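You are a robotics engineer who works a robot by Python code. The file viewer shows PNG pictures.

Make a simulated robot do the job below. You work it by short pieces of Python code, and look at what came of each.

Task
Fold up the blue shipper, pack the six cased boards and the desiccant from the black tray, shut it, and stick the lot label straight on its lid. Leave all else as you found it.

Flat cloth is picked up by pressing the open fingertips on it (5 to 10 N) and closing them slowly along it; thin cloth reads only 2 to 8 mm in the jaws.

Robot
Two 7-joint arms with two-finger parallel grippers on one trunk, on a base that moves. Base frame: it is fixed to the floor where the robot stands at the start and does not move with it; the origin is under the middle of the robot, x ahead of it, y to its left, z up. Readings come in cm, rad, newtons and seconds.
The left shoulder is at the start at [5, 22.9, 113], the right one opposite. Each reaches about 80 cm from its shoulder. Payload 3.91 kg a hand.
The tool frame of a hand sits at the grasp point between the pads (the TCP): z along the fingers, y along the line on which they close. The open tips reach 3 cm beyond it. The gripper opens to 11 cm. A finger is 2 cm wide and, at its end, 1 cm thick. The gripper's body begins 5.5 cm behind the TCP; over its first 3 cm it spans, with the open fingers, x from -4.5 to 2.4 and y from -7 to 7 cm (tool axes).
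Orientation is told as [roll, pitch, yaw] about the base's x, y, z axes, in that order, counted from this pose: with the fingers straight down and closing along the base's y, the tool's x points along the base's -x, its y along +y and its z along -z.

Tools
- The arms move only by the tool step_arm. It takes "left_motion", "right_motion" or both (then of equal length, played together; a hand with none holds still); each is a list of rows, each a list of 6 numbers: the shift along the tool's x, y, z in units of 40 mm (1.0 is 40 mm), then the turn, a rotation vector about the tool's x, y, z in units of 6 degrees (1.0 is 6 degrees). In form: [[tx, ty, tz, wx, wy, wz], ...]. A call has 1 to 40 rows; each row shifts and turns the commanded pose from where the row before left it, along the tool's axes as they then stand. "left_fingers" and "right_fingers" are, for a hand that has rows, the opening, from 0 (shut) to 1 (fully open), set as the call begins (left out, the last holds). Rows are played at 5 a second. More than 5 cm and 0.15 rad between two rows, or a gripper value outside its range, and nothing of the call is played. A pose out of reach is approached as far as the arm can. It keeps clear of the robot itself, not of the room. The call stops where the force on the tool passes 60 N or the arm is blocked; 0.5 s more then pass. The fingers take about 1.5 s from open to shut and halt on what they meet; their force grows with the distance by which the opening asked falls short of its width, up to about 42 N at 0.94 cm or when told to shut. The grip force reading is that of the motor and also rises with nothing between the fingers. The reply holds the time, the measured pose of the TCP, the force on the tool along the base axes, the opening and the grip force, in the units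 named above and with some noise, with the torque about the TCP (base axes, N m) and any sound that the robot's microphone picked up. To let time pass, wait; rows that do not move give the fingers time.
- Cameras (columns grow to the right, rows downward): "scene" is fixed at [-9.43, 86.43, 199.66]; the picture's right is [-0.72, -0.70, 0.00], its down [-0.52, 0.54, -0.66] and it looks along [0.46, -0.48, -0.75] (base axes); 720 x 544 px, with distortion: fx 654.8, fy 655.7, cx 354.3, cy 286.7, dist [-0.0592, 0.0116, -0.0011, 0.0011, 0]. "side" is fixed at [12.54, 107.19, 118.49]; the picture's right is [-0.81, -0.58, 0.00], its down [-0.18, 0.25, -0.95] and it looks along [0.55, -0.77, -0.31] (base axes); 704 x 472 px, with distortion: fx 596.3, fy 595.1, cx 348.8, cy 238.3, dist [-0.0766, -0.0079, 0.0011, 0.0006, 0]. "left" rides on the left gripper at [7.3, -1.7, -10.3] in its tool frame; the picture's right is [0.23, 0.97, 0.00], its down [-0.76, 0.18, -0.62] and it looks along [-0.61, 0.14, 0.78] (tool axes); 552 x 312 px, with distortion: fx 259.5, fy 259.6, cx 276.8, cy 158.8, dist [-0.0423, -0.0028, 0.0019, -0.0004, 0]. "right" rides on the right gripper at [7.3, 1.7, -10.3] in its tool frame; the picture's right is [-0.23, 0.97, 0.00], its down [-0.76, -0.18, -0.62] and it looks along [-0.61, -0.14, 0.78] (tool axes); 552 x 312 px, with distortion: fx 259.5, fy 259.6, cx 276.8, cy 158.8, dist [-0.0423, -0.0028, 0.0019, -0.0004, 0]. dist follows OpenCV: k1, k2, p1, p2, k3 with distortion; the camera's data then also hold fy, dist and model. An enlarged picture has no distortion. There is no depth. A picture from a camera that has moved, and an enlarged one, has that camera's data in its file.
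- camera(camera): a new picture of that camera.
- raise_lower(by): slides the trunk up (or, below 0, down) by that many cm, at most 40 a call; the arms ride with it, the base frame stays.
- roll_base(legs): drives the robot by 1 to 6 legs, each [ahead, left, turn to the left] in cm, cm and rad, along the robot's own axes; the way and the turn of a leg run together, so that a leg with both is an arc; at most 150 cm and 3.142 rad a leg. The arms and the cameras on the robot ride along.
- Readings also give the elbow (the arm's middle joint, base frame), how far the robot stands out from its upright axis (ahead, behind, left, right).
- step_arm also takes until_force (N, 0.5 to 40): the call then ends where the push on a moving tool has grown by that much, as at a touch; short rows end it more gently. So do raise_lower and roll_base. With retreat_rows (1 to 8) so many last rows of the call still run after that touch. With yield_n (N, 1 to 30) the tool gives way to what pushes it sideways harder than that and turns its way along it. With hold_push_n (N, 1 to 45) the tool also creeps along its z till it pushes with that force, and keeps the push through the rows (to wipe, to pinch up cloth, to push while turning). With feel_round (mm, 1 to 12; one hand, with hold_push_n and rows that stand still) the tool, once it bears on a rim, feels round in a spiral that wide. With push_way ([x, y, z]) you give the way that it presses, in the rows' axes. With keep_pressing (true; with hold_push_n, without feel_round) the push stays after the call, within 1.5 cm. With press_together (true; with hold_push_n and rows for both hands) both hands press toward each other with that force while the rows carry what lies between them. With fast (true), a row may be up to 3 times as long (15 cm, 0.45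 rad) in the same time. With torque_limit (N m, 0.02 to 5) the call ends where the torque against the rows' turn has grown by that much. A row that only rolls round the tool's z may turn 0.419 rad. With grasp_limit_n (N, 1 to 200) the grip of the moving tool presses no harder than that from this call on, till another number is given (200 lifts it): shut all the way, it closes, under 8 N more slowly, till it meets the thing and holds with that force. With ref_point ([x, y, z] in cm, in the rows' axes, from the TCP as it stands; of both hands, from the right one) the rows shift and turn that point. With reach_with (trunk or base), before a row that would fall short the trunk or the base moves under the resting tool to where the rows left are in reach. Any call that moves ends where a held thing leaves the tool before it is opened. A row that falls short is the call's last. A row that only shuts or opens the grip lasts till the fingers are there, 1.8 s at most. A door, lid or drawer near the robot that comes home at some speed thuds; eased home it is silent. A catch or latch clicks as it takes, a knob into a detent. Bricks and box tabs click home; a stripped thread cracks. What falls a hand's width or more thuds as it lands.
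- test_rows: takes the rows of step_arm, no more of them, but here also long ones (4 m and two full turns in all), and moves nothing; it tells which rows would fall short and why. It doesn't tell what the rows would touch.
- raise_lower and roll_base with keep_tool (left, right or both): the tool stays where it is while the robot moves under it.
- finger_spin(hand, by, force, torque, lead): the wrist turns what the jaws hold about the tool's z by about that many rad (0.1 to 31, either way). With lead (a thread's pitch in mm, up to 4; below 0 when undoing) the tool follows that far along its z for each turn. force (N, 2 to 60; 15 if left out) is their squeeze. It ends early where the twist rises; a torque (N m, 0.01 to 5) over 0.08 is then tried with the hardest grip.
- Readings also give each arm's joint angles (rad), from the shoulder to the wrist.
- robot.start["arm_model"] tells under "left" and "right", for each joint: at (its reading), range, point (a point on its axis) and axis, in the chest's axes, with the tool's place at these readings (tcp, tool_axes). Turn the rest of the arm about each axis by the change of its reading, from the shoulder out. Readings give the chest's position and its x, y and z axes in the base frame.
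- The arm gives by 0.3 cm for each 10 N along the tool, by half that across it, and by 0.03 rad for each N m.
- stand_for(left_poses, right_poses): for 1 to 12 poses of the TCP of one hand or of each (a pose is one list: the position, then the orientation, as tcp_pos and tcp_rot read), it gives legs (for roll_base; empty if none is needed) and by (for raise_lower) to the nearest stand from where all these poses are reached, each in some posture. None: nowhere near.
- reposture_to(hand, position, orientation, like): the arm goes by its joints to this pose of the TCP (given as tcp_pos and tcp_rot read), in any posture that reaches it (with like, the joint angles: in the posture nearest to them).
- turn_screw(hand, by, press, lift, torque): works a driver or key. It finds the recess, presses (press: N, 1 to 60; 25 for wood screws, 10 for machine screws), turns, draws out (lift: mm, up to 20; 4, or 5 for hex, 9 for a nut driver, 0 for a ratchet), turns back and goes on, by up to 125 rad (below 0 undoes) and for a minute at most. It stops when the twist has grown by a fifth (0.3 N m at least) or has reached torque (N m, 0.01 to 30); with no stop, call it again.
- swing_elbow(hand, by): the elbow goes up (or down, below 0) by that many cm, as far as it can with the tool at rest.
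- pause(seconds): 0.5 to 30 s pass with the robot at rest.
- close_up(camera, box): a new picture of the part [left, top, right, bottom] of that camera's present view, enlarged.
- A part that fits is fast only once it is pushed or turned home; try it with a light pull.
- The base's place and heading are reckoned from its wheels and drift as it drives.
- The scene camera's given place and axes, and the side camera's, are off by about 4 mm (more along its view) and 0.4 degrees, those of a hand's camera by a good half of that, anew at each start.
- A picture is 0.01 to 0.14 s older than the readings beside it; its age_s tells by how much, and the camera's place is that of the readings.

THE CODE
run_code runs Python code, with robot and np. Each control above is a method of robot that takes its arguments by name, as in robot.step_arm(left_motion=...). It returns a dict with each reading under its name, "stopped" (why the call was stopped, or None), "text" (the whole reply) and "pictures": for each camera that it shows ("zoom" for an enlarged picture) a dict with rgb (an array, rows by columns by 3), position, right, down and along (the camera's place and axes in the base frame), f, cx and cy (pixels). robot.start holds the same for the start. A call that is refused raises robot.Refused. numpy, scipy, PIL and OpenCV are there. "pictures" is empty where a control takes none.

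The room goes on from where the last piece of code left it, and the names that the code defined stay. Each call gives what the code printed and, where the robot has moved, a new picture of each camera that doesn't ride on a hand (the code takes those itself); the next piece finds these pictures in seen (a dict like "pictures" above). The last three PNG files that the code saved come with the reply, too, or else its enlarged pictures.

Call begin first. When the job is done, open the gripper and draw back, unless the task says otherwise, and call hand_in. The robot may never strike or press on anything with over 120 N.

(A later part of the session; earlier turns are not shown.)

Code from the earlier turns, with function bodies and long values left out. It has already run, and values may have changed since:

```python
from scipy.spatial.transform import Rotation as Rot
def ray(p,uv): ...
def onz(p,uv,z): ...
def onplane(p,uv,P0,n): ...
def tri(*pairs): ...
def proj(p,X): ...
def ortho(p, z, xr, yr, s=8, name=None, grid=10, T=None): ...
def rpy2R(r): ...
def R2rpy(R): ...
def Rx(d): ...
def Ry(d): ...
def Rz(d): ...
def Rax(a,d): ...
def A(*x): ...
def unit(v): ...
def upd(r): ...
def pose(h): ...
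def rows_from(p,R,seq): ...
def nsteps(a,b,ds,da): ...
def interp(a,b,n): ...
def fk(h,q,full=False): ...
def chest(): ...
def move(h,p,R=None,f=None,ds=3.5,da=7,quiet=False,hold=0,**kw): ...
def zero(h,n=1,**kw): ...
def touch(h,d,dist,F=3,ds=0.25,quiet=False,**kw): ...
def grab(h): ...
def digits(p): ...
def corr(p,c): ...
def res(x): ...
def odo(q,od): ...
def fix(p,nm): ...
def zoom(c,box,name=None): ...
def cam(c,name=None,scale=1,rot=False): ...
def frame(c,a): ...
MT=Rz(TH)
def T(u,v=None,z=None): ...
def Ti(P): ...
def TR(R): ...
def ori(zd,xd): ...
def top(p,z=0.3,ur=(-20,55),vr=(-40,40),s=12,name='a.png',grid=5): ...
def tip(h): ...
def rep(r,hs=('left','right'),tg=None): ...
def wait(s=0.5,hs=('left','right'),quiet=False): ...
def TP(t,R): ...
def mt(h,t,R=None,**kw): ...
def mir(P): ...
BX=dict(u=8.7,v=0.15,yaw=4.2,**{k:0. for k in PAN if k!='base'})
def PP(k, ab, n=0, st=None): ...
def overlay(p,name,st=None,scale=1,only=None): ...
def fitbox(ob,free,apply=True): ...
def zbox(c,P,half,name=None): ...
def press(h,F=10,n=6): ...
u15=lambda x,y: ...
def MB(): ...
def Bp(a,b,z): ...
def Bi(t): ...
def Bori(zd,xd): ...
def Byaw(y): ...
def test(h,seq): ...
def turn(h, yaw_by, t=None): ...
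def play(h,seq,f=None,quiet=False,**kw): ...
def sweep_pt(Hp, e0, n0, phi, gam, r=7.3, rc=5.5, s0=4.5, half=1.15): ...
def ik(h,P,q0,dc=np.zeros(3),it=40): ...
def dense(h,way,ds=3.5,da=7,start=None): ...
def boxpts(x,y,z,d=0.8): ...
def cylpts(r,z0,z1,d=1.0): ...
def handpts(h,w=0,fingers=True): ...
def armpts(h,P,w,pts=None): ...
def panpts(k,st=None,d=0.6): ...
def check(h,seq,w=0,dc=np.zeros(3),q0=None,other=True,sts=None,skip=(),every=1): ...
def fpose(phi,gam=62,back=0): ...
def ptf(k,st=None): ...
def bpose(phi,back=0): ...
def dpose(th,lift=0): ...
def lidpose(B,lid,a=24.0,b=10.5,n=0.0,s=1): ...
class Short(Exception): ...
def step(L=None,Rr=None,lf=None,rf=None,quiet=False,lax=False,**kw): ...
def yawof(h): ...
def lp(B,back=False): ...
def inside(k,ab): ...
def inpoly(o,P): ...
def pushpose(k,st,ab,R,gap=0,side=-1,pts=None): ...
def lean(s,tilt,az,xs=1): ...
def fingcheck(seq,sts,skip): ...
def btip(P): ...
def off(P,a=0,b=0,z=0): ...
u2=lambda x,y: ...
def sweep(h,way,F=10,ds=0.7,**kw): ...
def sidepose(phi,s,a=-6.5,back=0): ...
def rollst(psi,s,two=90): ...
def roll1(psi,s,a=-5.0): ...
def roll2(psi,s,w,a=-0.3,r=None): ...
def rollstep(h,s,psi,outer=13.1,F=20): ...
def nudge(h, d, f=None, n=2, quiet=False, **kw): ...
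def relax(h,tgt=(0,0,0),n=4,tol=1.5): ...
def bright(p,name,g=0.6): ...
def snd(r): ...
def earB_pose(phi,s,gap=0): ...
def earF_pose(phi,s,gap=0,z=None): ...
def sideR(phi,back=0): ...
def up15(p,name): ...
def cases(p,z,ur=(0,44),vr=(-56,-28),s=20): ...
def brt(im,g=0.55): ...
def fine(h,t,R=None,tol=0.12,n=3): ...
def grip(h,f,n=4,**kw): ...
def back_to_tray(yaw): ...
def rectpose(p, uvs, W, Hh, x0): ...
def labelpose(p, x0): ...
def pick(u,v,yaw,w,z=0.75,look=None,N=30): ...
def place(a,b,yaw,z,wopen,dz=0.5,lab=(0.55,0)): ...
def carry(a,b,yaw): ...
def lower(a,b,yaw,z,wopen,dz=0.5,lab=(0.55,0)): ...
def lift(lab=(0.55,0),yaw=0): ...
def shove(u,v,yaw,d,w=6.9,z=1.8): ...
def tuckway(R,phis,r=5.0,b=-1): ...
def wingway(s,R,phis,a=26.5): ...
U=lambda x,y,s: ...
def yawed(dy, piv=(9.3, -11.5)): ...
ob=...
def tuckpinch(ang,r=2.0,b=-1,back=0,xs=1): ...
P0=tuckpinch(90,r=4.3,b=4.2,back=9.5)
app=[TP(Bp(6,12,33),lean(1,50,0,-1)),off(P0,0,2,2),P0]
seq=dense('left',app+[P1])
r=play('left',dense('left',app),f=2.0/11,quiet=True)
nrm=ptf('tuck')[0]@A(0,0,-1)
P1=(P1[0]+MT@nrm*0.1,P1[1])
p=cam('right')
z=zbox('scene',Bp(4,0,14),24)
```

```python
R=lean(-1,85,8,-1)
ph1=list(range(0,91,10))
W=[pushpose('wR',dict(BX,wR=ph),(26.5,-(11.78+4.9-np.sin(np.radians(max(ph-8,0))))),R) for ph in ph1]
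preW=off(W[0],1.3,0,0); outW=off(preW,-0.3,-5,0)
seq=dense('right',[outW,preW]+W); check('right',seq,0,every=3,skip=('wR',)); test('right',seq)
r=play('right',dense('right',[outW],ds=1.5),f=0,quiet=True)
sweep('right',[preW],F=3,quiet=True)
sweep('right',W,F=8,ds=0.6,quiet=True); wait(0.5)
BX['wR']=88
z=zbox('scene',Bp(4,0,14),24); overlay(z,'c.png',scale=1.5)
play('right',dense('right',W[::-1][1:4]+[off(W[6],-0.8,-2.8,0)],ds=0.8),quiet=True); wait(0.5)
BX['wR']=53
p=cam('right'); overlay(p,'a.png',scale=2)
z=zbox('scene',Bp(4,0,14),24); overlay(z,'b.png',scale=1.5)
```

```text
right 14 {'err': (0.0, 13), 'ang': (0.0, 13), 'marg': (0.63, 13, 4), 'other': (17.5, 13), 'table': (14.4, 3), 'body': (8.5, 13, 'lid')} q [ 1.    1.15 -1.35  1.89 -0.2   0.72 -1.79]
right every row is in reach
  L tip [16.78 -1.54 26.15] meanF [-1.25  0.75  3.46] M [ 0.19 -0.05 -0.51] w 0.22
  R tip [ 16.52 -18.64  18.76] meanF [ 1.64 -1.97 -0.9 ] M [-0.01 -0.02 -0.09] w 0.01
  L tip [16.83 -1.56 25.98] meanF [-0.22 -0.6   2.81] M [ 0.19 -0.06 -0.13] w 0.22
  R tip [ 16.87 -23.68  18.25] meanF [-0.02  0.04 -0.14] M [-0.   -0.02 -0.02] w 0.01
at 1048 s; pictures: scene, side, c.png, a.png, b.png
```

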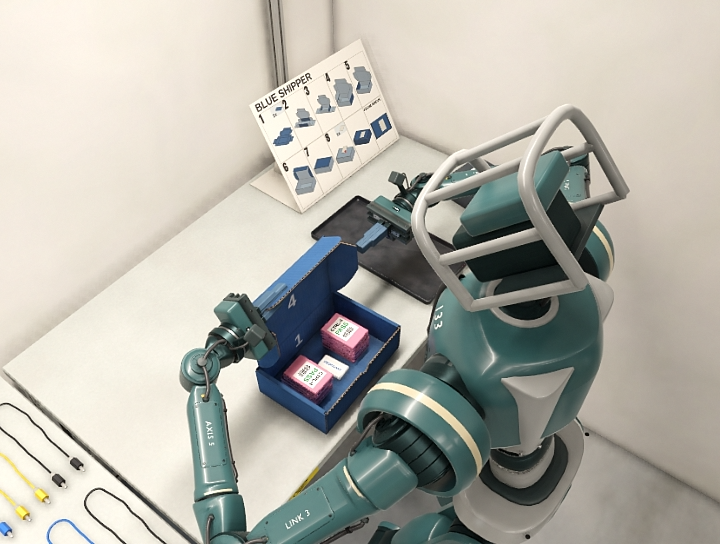

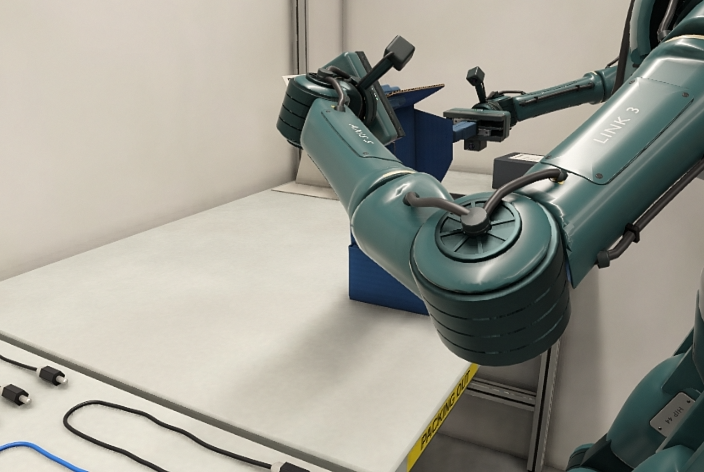

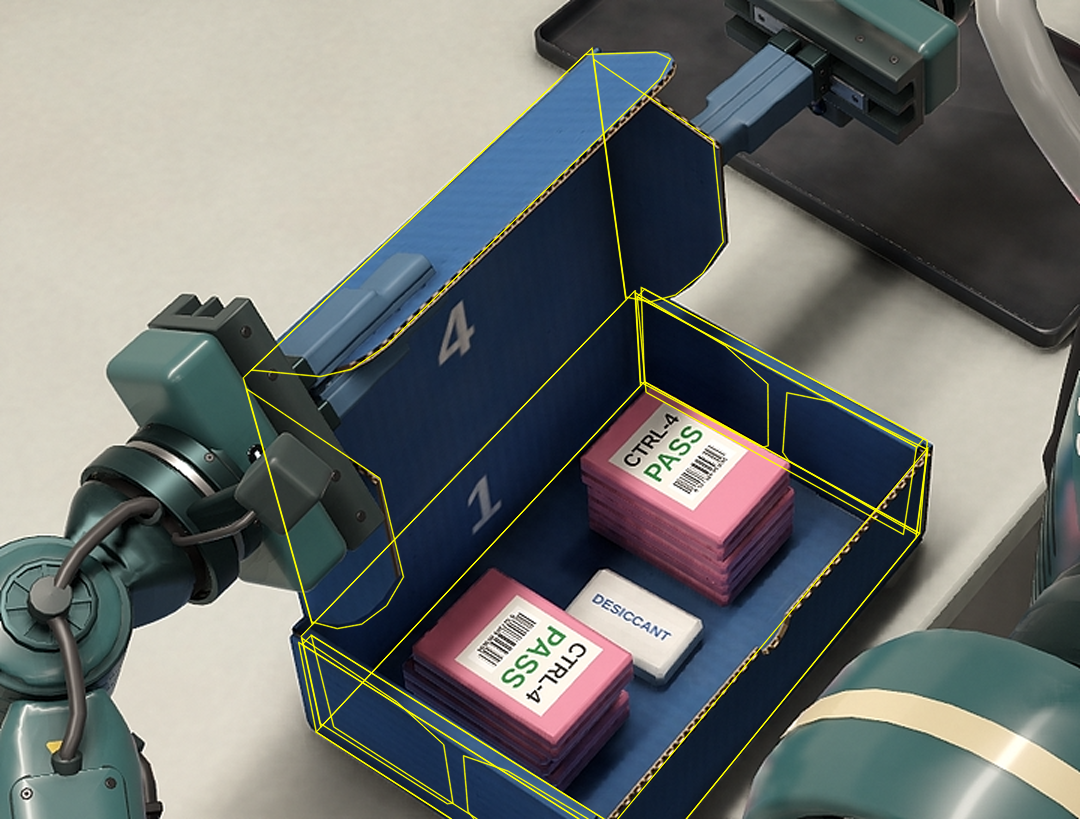

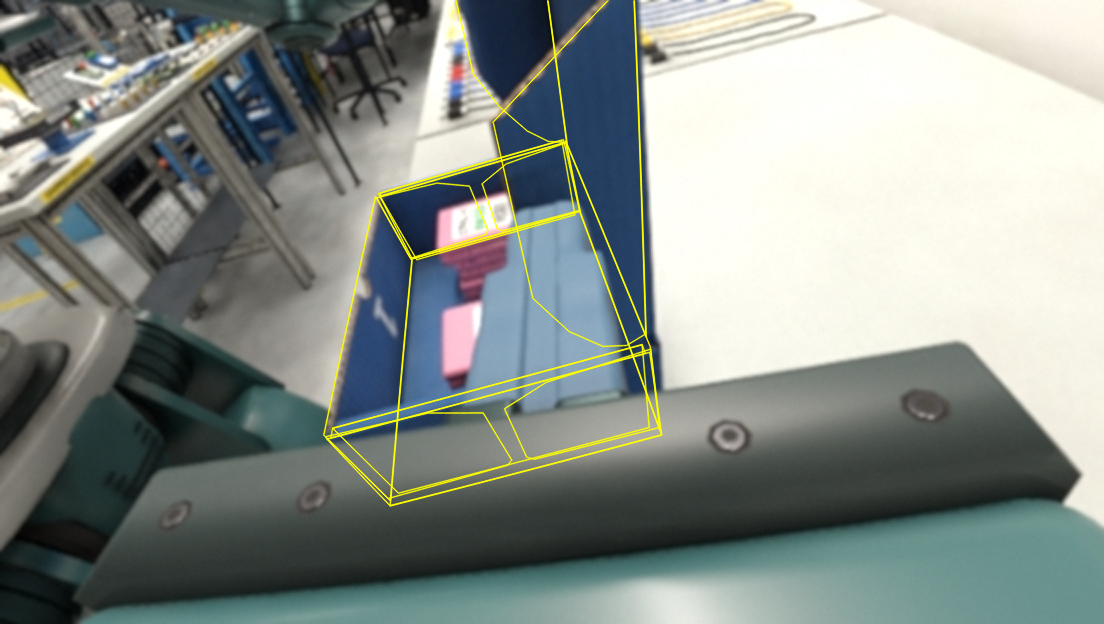

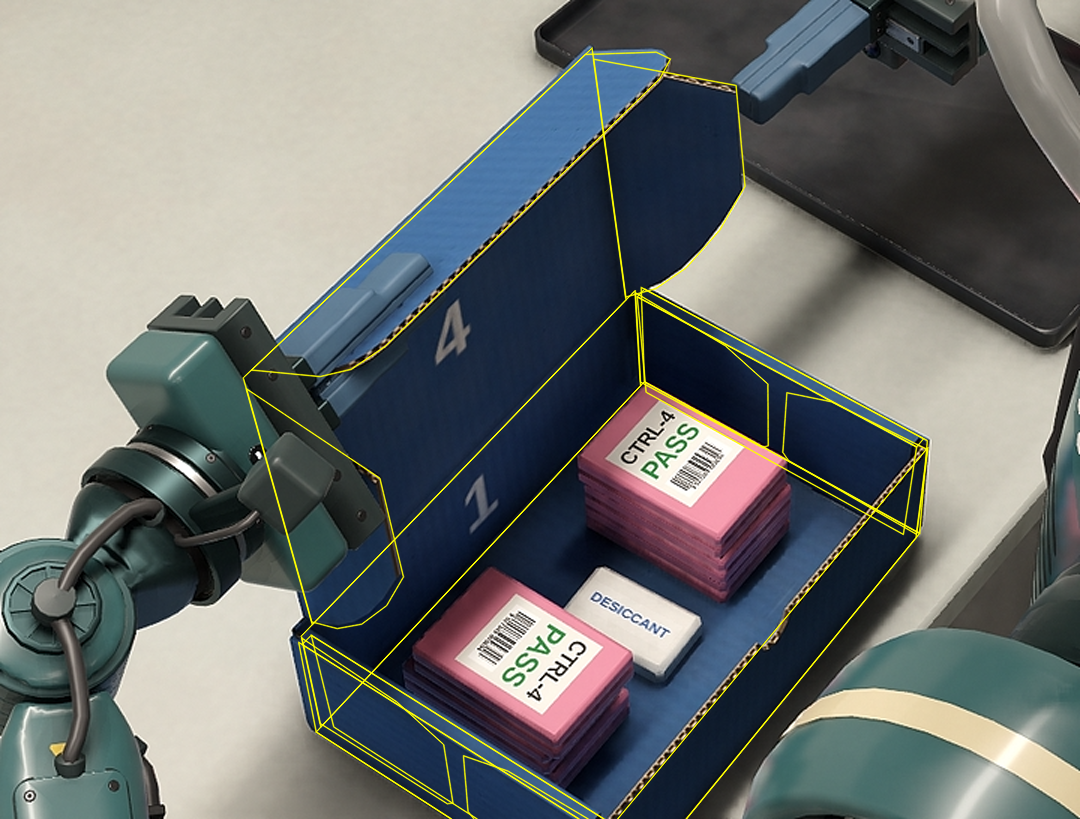

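```python
ph2=[45,53,62,71,80,89,98,107,116,125,134]
rc=lambda ph:(5.9-np.sin(np.radians(ph-8))) if ph<=98 else 3.9+np.sin(np.radians(ph-8))
W=[pushpose('wR',dict(BX,wR=ph),(26.5,-(11.78+rc(ph))),R) for ph in ph2]
sweep('right',W,F=9,ds=0.6,quiet=True); wait(0.5)
BX['wR']=133
z=zbox('scene',Bp(4,0,14),24); overlay(z,'c.png',scale=1.5)
play('right',dense('right',W[::-1][1:7]+[off(W[4],0,-3,0)],ds=0.8),quiet=True); wait(0.5)
BX['wR']=90
p=cam('right'); overlay(p,'a.png',scale=2)
z=zbox('scene',Bp(4,0,14),24); overlay(z,'b.png',scale=1.5)
```

```text
L tip [16.95 -1.64 26.02] meanF [0.51 0.99 2.41] M [ 0.22 -0.09  0.07] w 0.22
  R tip [ 16.5  -15.43  18.73] meanF [-0.66 -3.2  -0.18] M [ 0.    0.   -0.04] w 0.01
  L tip [16.91 -1.64 26.02] meanF [0.08 0.96 3.  ] M [ 0.23 -0.09  0.07] w 0.22
  R tip [ 15.75 -22.64  18.73] meanF [-0.07 -0.19  0.13] M [-0.01 -0.01 -0.02] w 0.01
at 1057 s; pictures: scene, side, c.png, a.png, b.png
```

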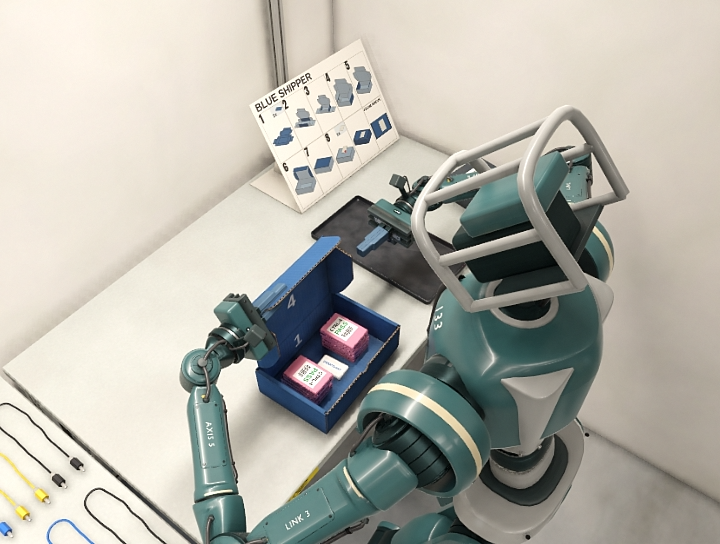

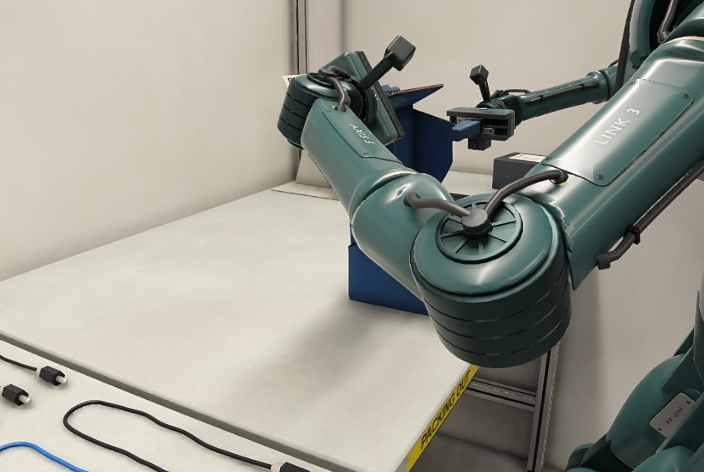

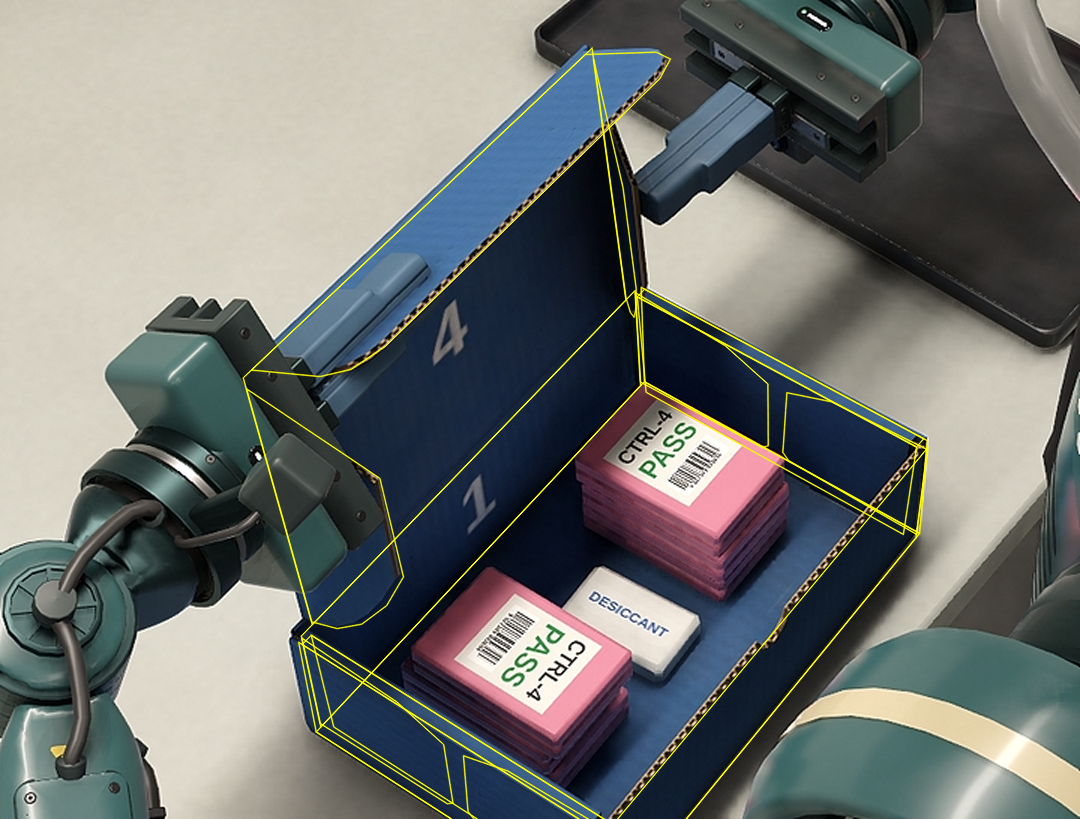

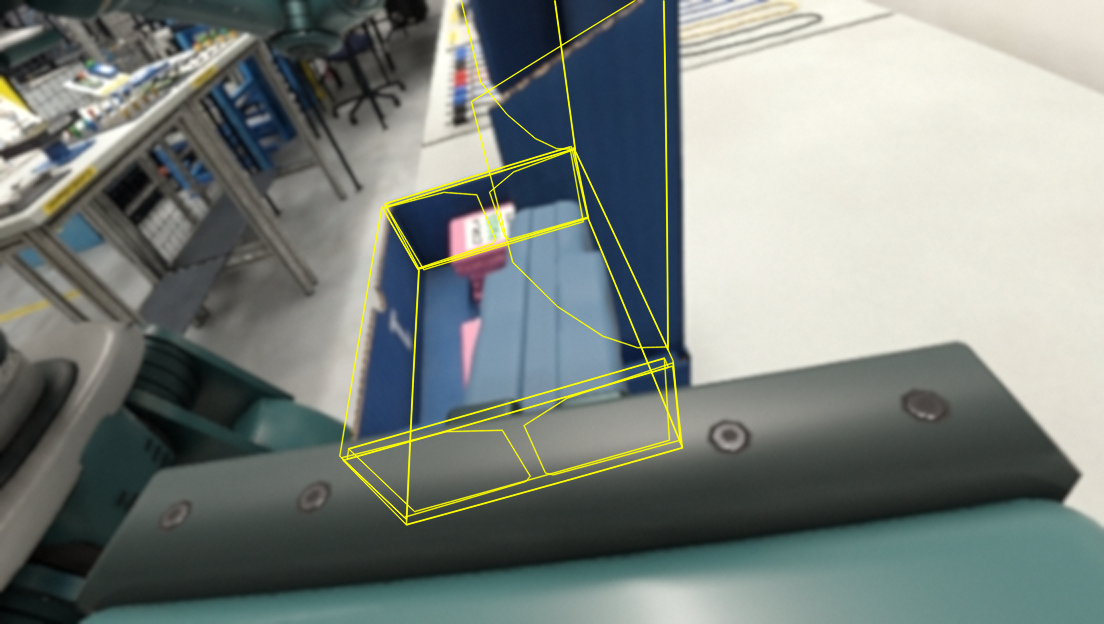

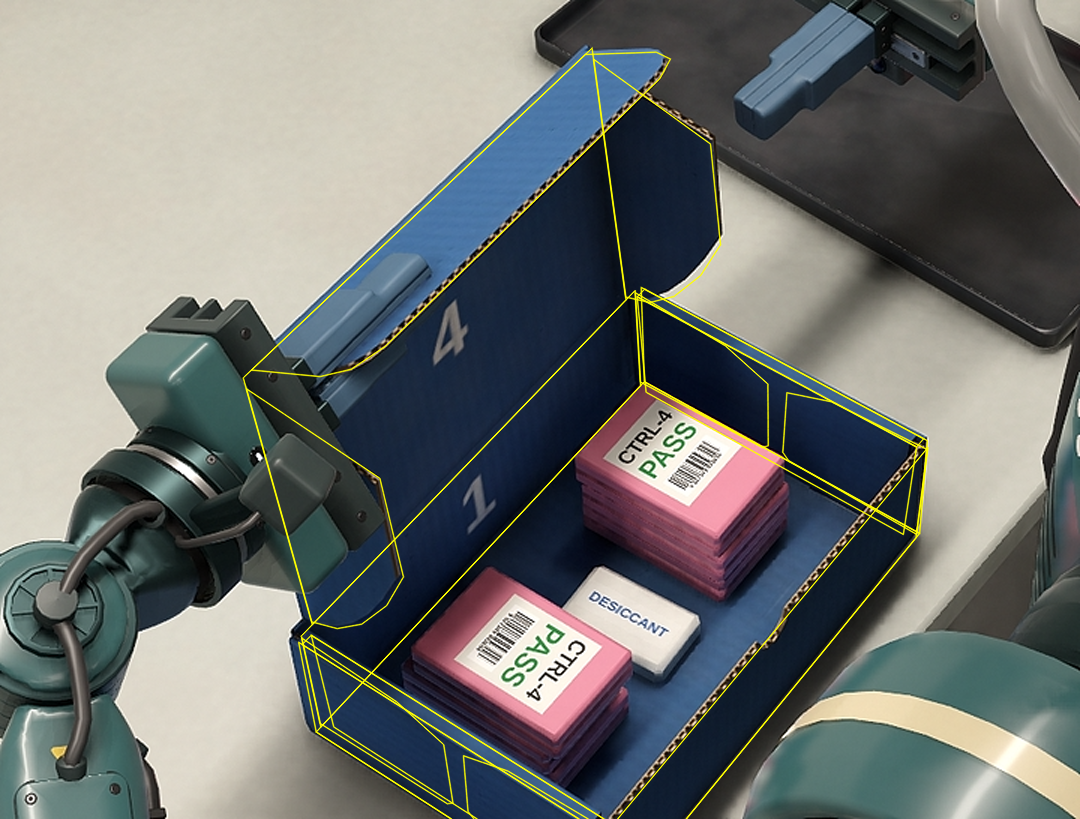

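```python
P=pose('left')
grip('left',1.2/11,3)
play('left',dense('left',[off(pose('left'),0,2.0,0)],ds=0.7),quiet=True)
rep(grip('left',0,5),['left'])
way=[off(pose('right'),0,-5,2),TP(Bp(3,-24,22),lean(-1,40,0,-1)),TP(Bp(2,-23,20),lean(-1,25,0,-1))]
seq=dense('right',way); check('right',seq,0,every=2)
play('right',seq,quiet=True); wait(0.5)
p=cam('right'); overlay(p,'a.png',scale=2)
pl=cam('left'); overlay(pl,'c.png',scale=2)
z=zbox('scene',Bp(2,0,10),24); overlay(z,'b.png',scale=1.5)
```

```text
L tip [16.84  0.28 26.16] z [ 0.03 -1.   -0.  ] F [-0.2 -0.7  2.8] w 0.16 42.2 
right 12 {'err': (0.0, 11), 'ang': (0.0, 11), 'marg': (0.49, 11, 4), 'other': (25.6, 0), 'table': (16.0, 0), 'body': (12.2, 11, 'tuck')} q [ 1.55  1.19 -1.37  2.02 -1.2   1.42 -0.77]
  L tip [16.85  0.28 26.17] meanF [0.22 0.18 3.45] M [ 0.17 -0.14 -0.05] w 0.16
  R tip [ 13.73 -29.61  19.93] meanF [-0.19 -0.31  0.24] M [ 0.01 -0.01  0.03] w 0.01
at 1064 s; pictures: scene, side, a.png, c.png, b.png
```

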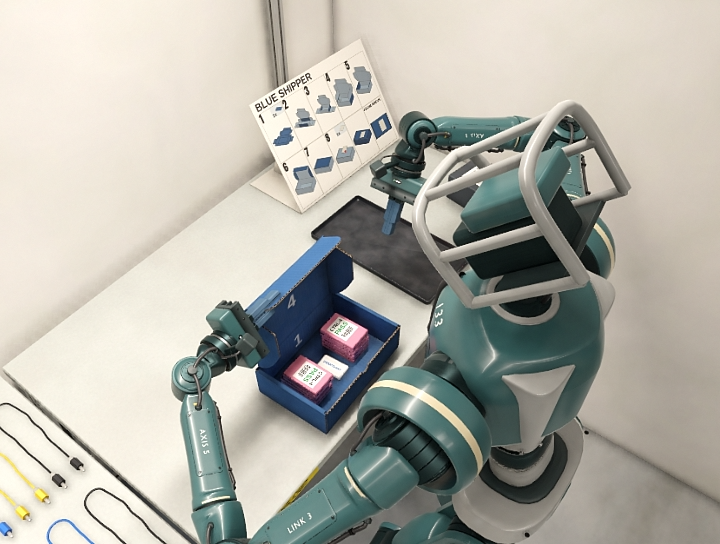

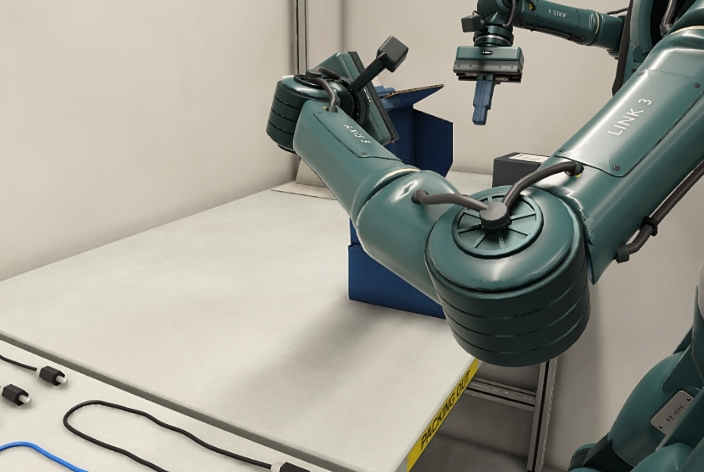

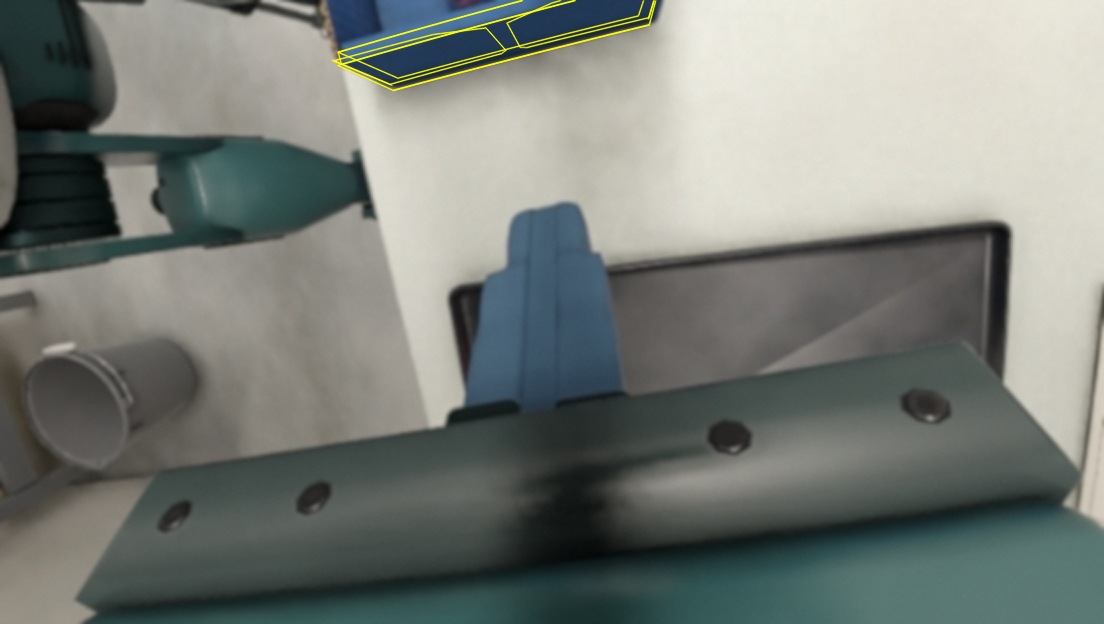

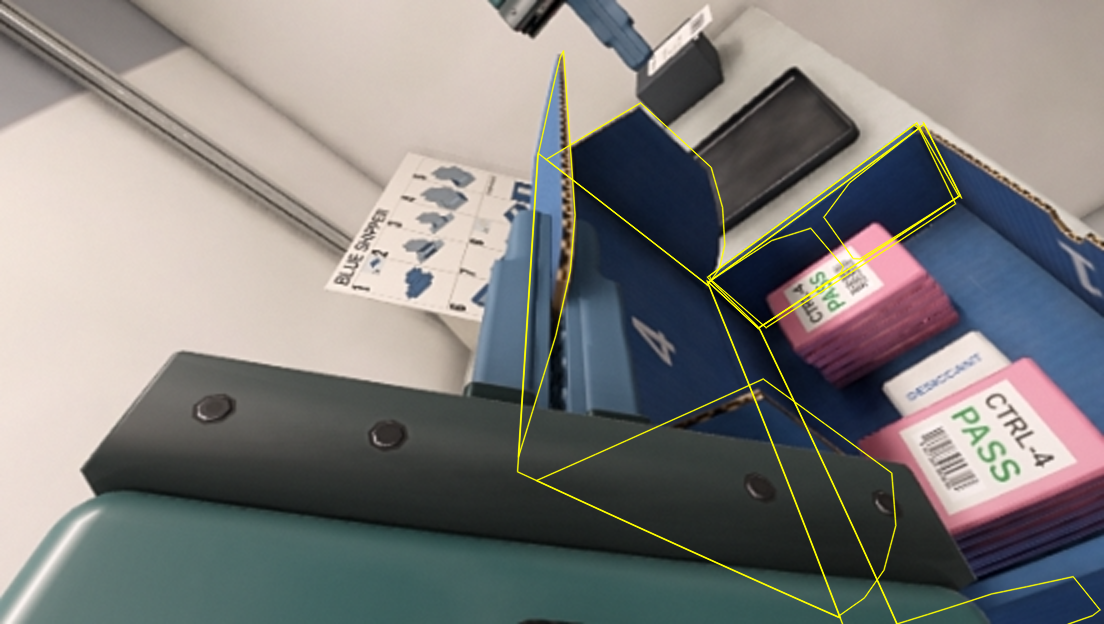

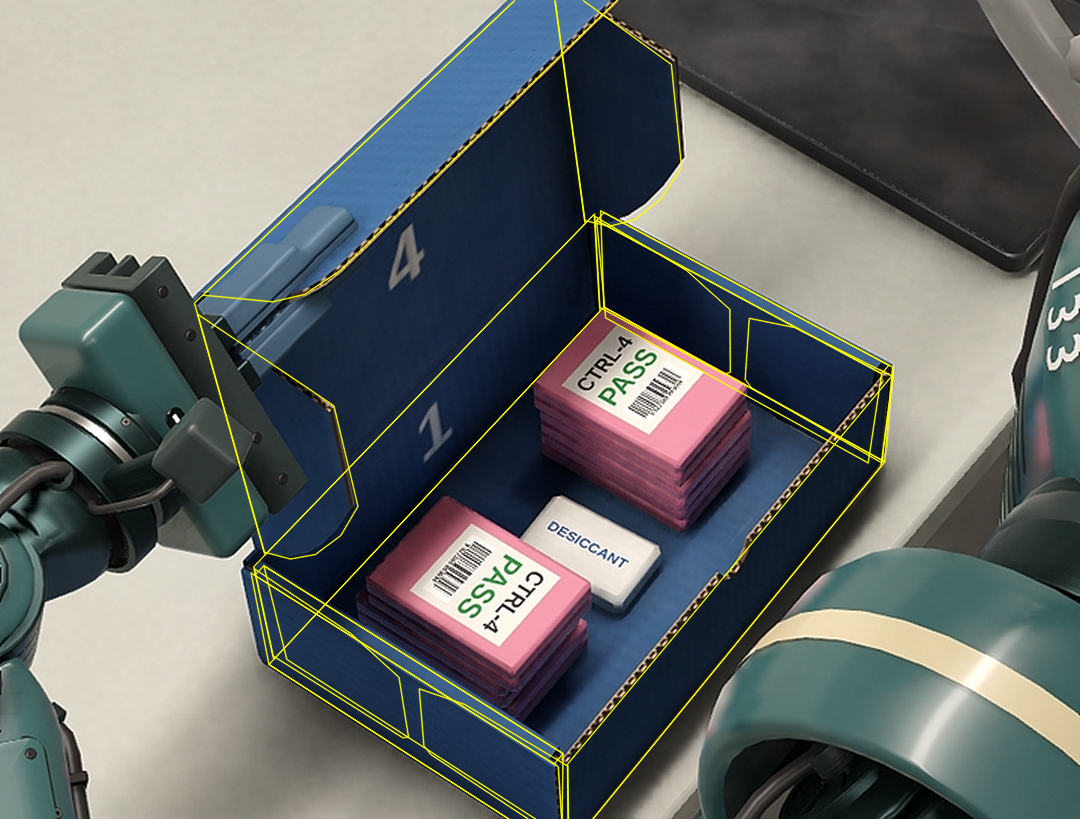

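```python
play('right',dense('right',[TP(Bp(3,-23,17),lean(-1,70,0,-1))]),quiet=True)
BX['u']+=0.08; BX['lid']=-3.5
Hp=T(PP('lid',(15.66,0))); Hax=MT@MB()@A(0,-1,0); P_l0=pose('left'); lid0=BX['lid']
def lead(l):
    Q=Rot.from_rotvec(Hax*np.radians(l-lid0)).as_matrix(); return (Hp+Q@(P_l0[0]-Hp),Q@P_l0[1])
ls=list(np.arange(-1,52,2.5)); seq=[lead(l) for l in ls]
print(btip(seq[-1])); check('left',seq,0.2,sts=[dict(BX,lid=l) for l in ls],every=2); test('left',seq)
r=play('left',[lead(l) for l in np.arange(-1,27,2.5)],until_force=8,quiet=True); rep(r,['left']); wait(0.5)
BX['lid']=26.5
p=cam('right'); overlay(p,'a.png',scale=2)
pl=cam('left'); overlay(pl,'c.png',scale=2)
z=zbox('scene',Bp(2,0,10),22); overlay(z,'b.png',scale=1.5)
```

```text
[-8.15  6.64 16.31]
left 22 {'err': (0.0, 21), 'ang': (5.6, 21), 'marg': (0.0, 19, 7), 'other': (29.5, 8), 'table': (9.0, 21), 'body': (2.7, 21, 'sL')} q [-0.21 -0.01  0.27  2.24 -1.42  1.76 -3.  ]
left left hand would fall short: row 22 (row 22: joint 7 at its end (1 is at the shoulder); short by 0.7 cm and 0.035 rad; another posture of the arm reaches the last pose; with reach_with the robot looks for a place from which the rows are in reach)
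L tip [ 7.72  0.17 22.48] z [ 0.04 -1.   -0.  ] F [0.1 0.7 3.5] w 0.16 41.7 
  L tip [ 7.72  0.17 22.49] meanF [-0.53  0.41  3.7 ] M [-0.04 -0.13  0.04] w 0.16
  R tip [ 14.3  -29.26  17.04] meanF [0.37 0.27 0.21] M [-0.03 -0.02 -0.02] w 0.01
at 1071 s; pictures: scene, side, a.png, c.png, b.png
```

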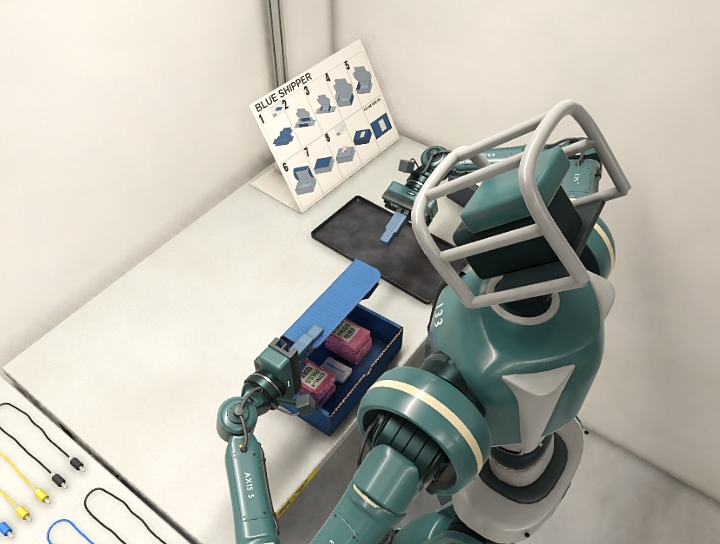

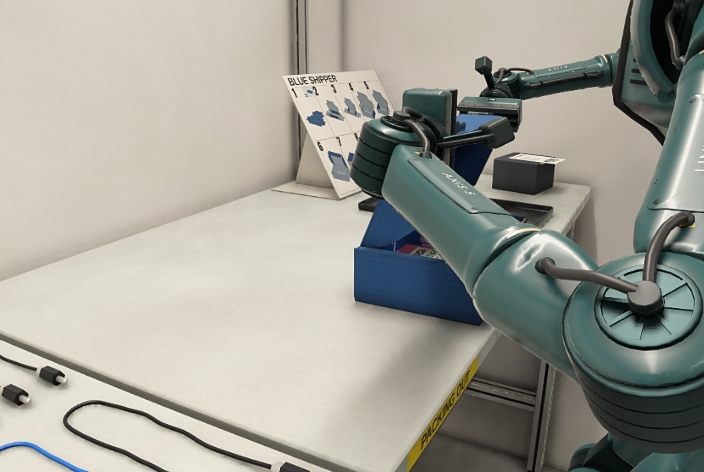

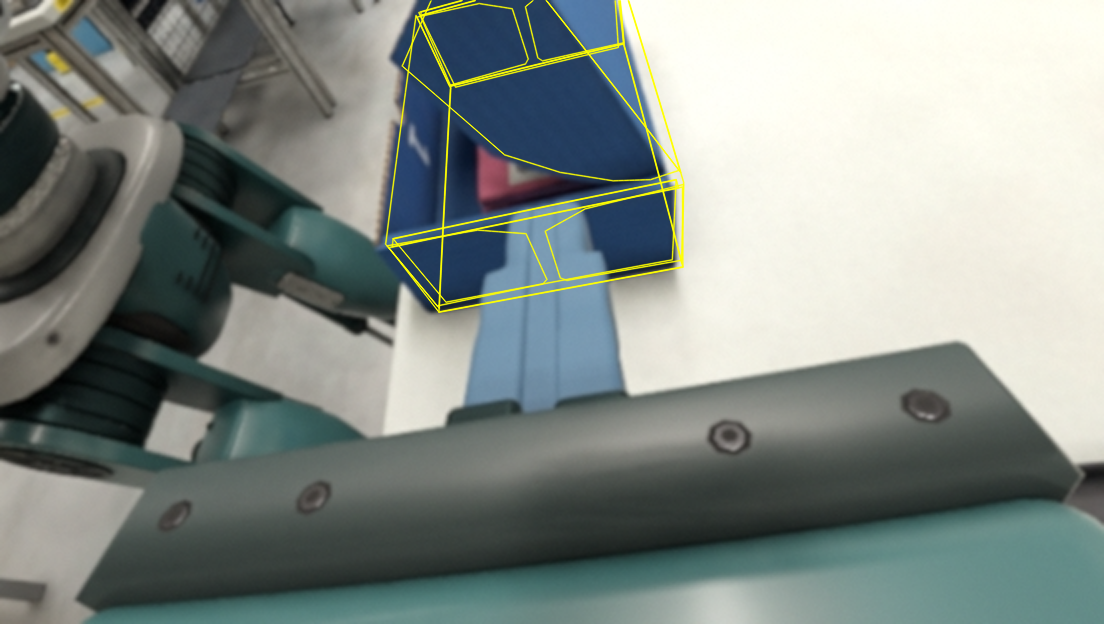

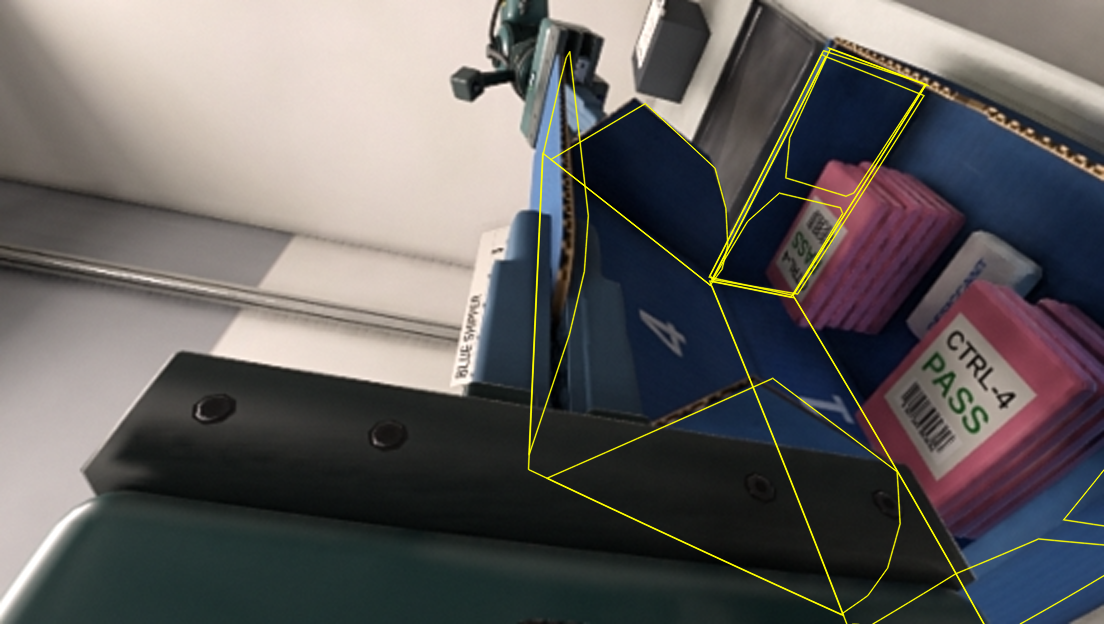

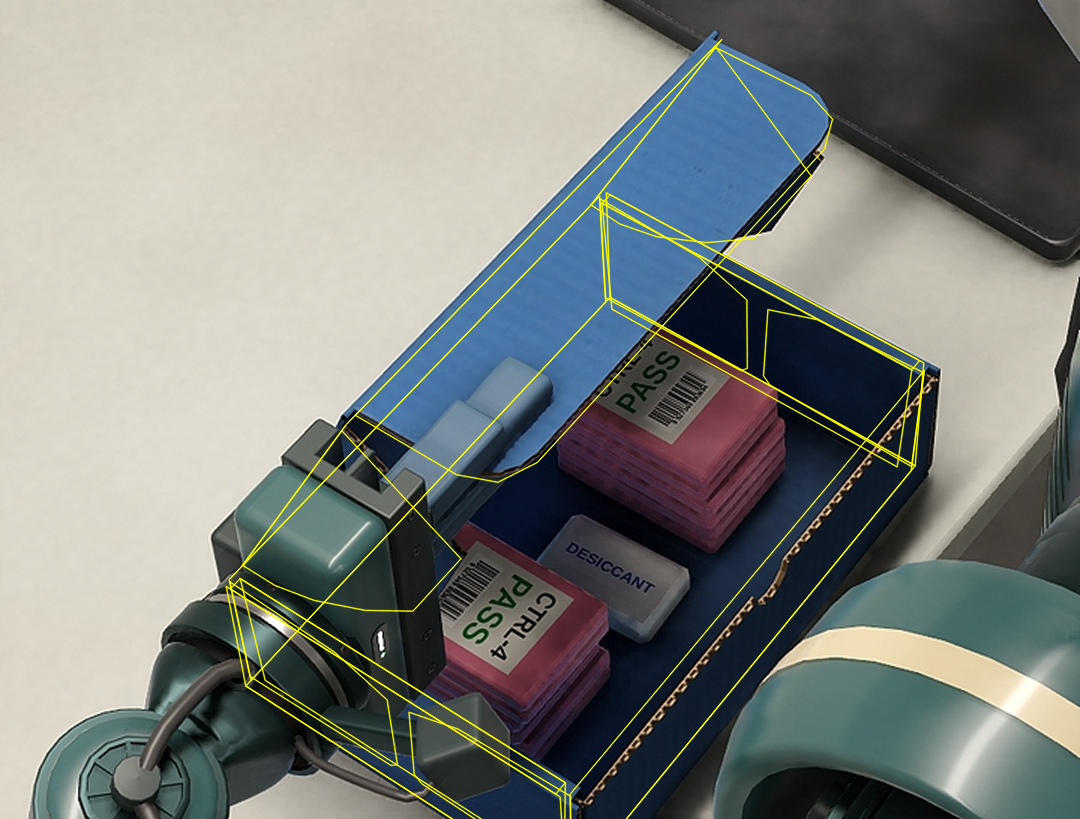

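```python
ob=[(z,'lid',(32.06,11.78),U(348,414,1.5)),(z,'lid',(32.06,-11.78),U(717,36,1.5)),(z,'sR',(-8.15,-20.17,-0.15),U(934,368,1.5)),(z,'sL',(-8.15,20.78,-0.15),U(584,789,1.5)),
    (p,'sR',(-8.15,-20.17,-0.15),U(381,251,2)),(p,'sR',(8.15,-20.17,-0.15),U(676,188,2)),(p,'wR',(29.2,-18.1),U(391,58,2)),(pl,'wR',(29.2,-18.1),U(638,100,2)),(pl,'sR',(-8.15,-20.78,-0.15),U(832,42,2))]
fitbox(ob,['u','v','yaw','lid','wR'])
Hp=T(PP('lid',(15.66,0))); Hax=MT@MB()@A(0,-1,0); P_l0=pose('left'); lid0=BX['lid']
seq=[off(lead(l),0.025*(l-lid0),0,0) for l in np.arange(lid0+2,46,2)]
test('left',seq)
r=play('left',seq,until_force=6,quiet=True); rep(r,['left']); wait(0.5)
BX['lid']=float(np.arange(lid0+2,46,2)[-1]); BX['u']+=0.4
p=cam('right'); overlay(p,'a.png',scale=2)
pl=cam('left','c.png',2)
z=zbox('side',Bp(2,0,10),22); overlay(z,'b.png',scale=1.5)
```

```text
{'u': 10.18, 'v': -6.64, 'yaw': 2.14, 'lid': 23.83, 'wR': 89.73} res [-0.04  0.15  0.12 -0.16 -0.06 -0.22 -0.08 -0.04 -0.03 -0.16 -0.52 -0.01  0.07 -0.06 -0.05 -0.13 -0.3   0.17]
left every row is in reach
STOPPED stopped in row 6 (left hand): the force on the tool changed by as much as was asked; the commanded pose now lies on the row's line, as far along as the tool got
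L tip [ 5.72 -0.   20.87] z [ 0.04 -1.   -0.  ] F [0.3 0.4 3.1] w 0.16 42.2 
  STOPPED: stopped in row 6 (left hand): the force on the tool changed by as much as was asked; the commanded pose now lies on the row's line, as far along as th
  L tip [ 5.74 -0.   20.86] meanF [-1.03  0.59  4.41] M [-0.04 -0.22  0.07] w 0.16
  R tip [ 14.19 -29.28  17.11] meanF [0.19 0.08 0.02] M [ 0.03 -0.02  0.02] w 0.01
at 1073 s; pictures: scene, side, a.png, c.png, b.png
```

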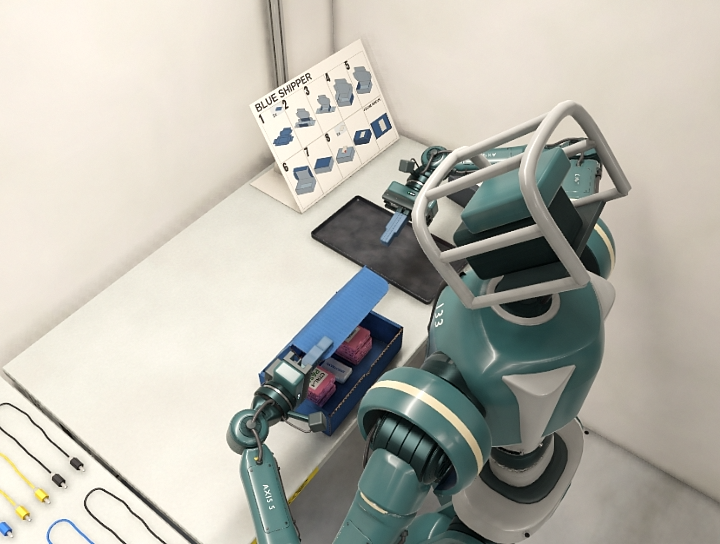

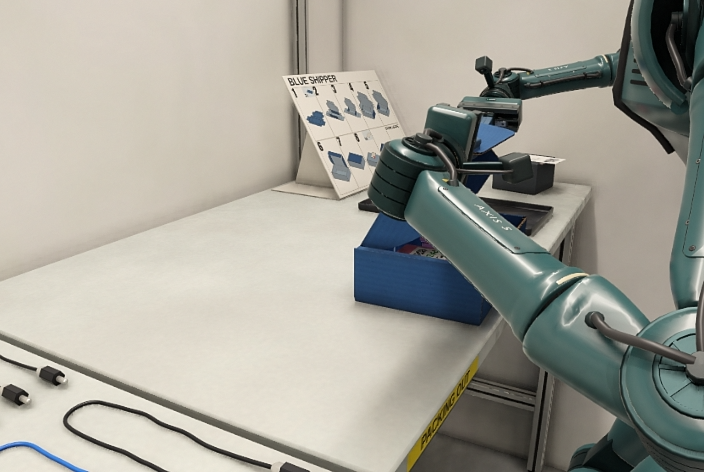

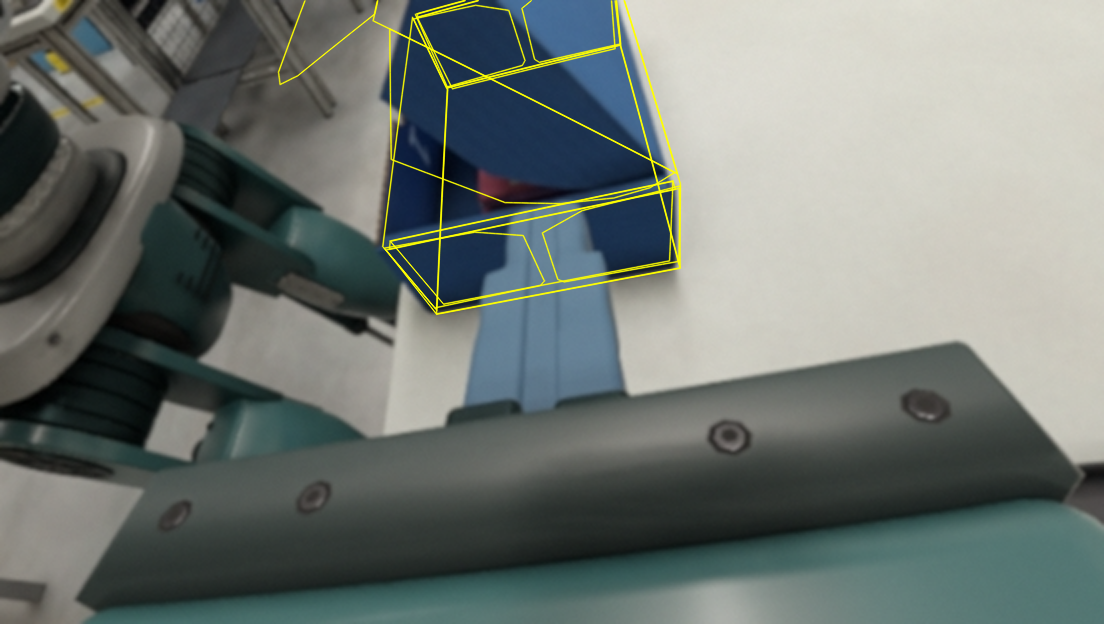

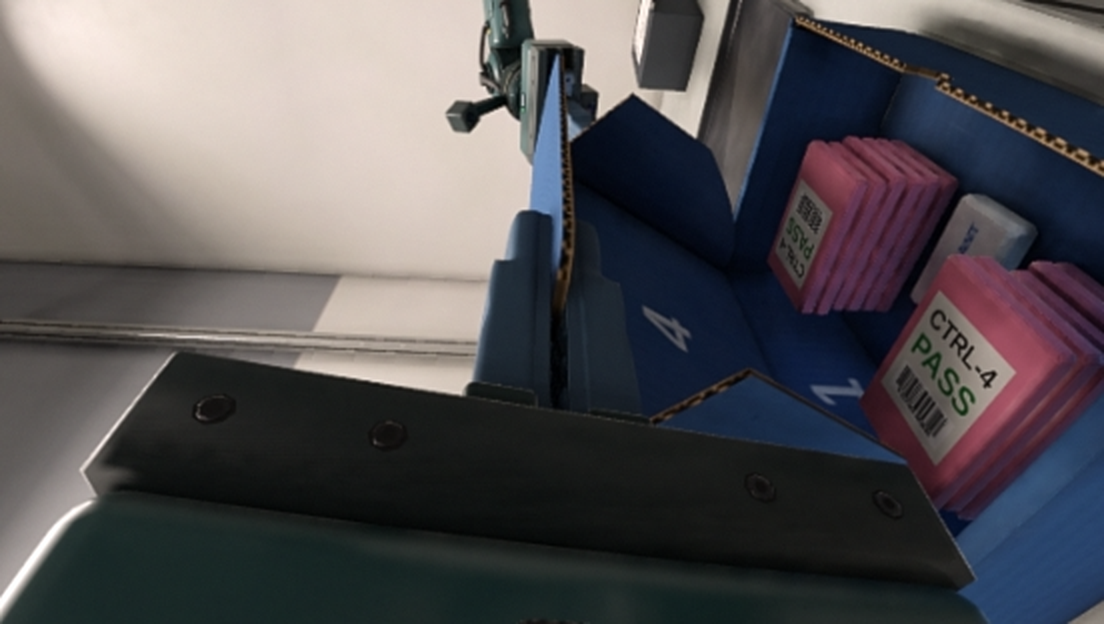

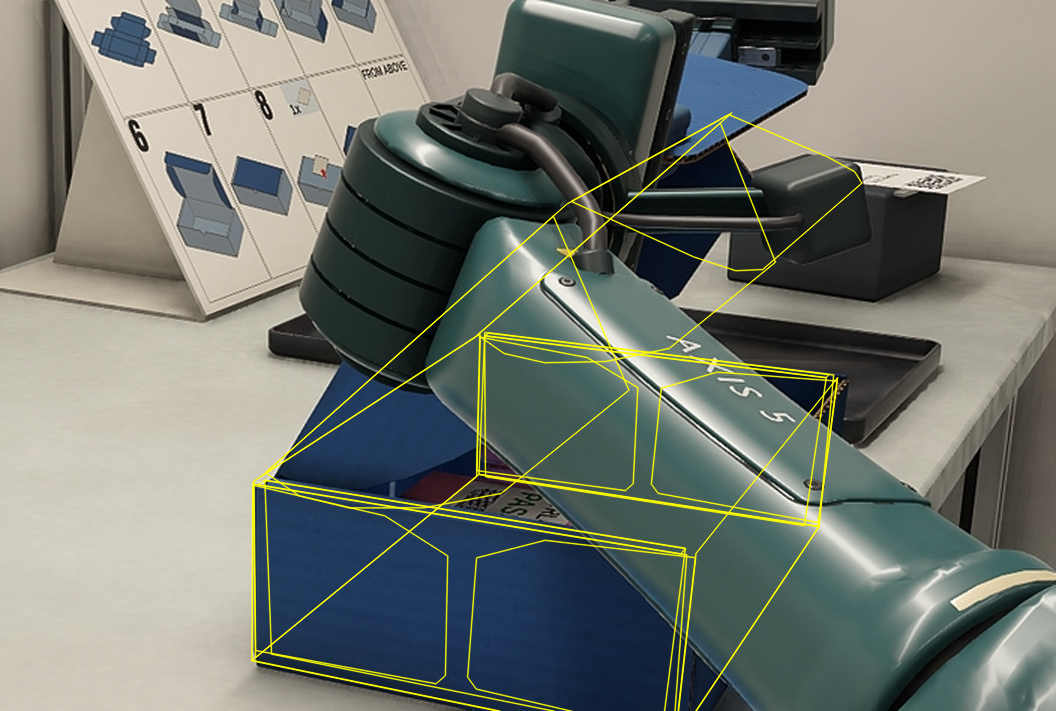

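```python
BX['u']-=0.4; BX['lid']=32.5
z1=zoom('left',[320,70,440,170]); bright(z1,'a.png',0.5)
z2=zoom('right',[230,50,350,130]); bright(z2,'b.png',0.6)
z3=zbox('side',Bp(5,12,8),7); bright(z3,'c.png',0.6)
```

```text
at 1073 s; pictures: a.png, b.png, c.png
```

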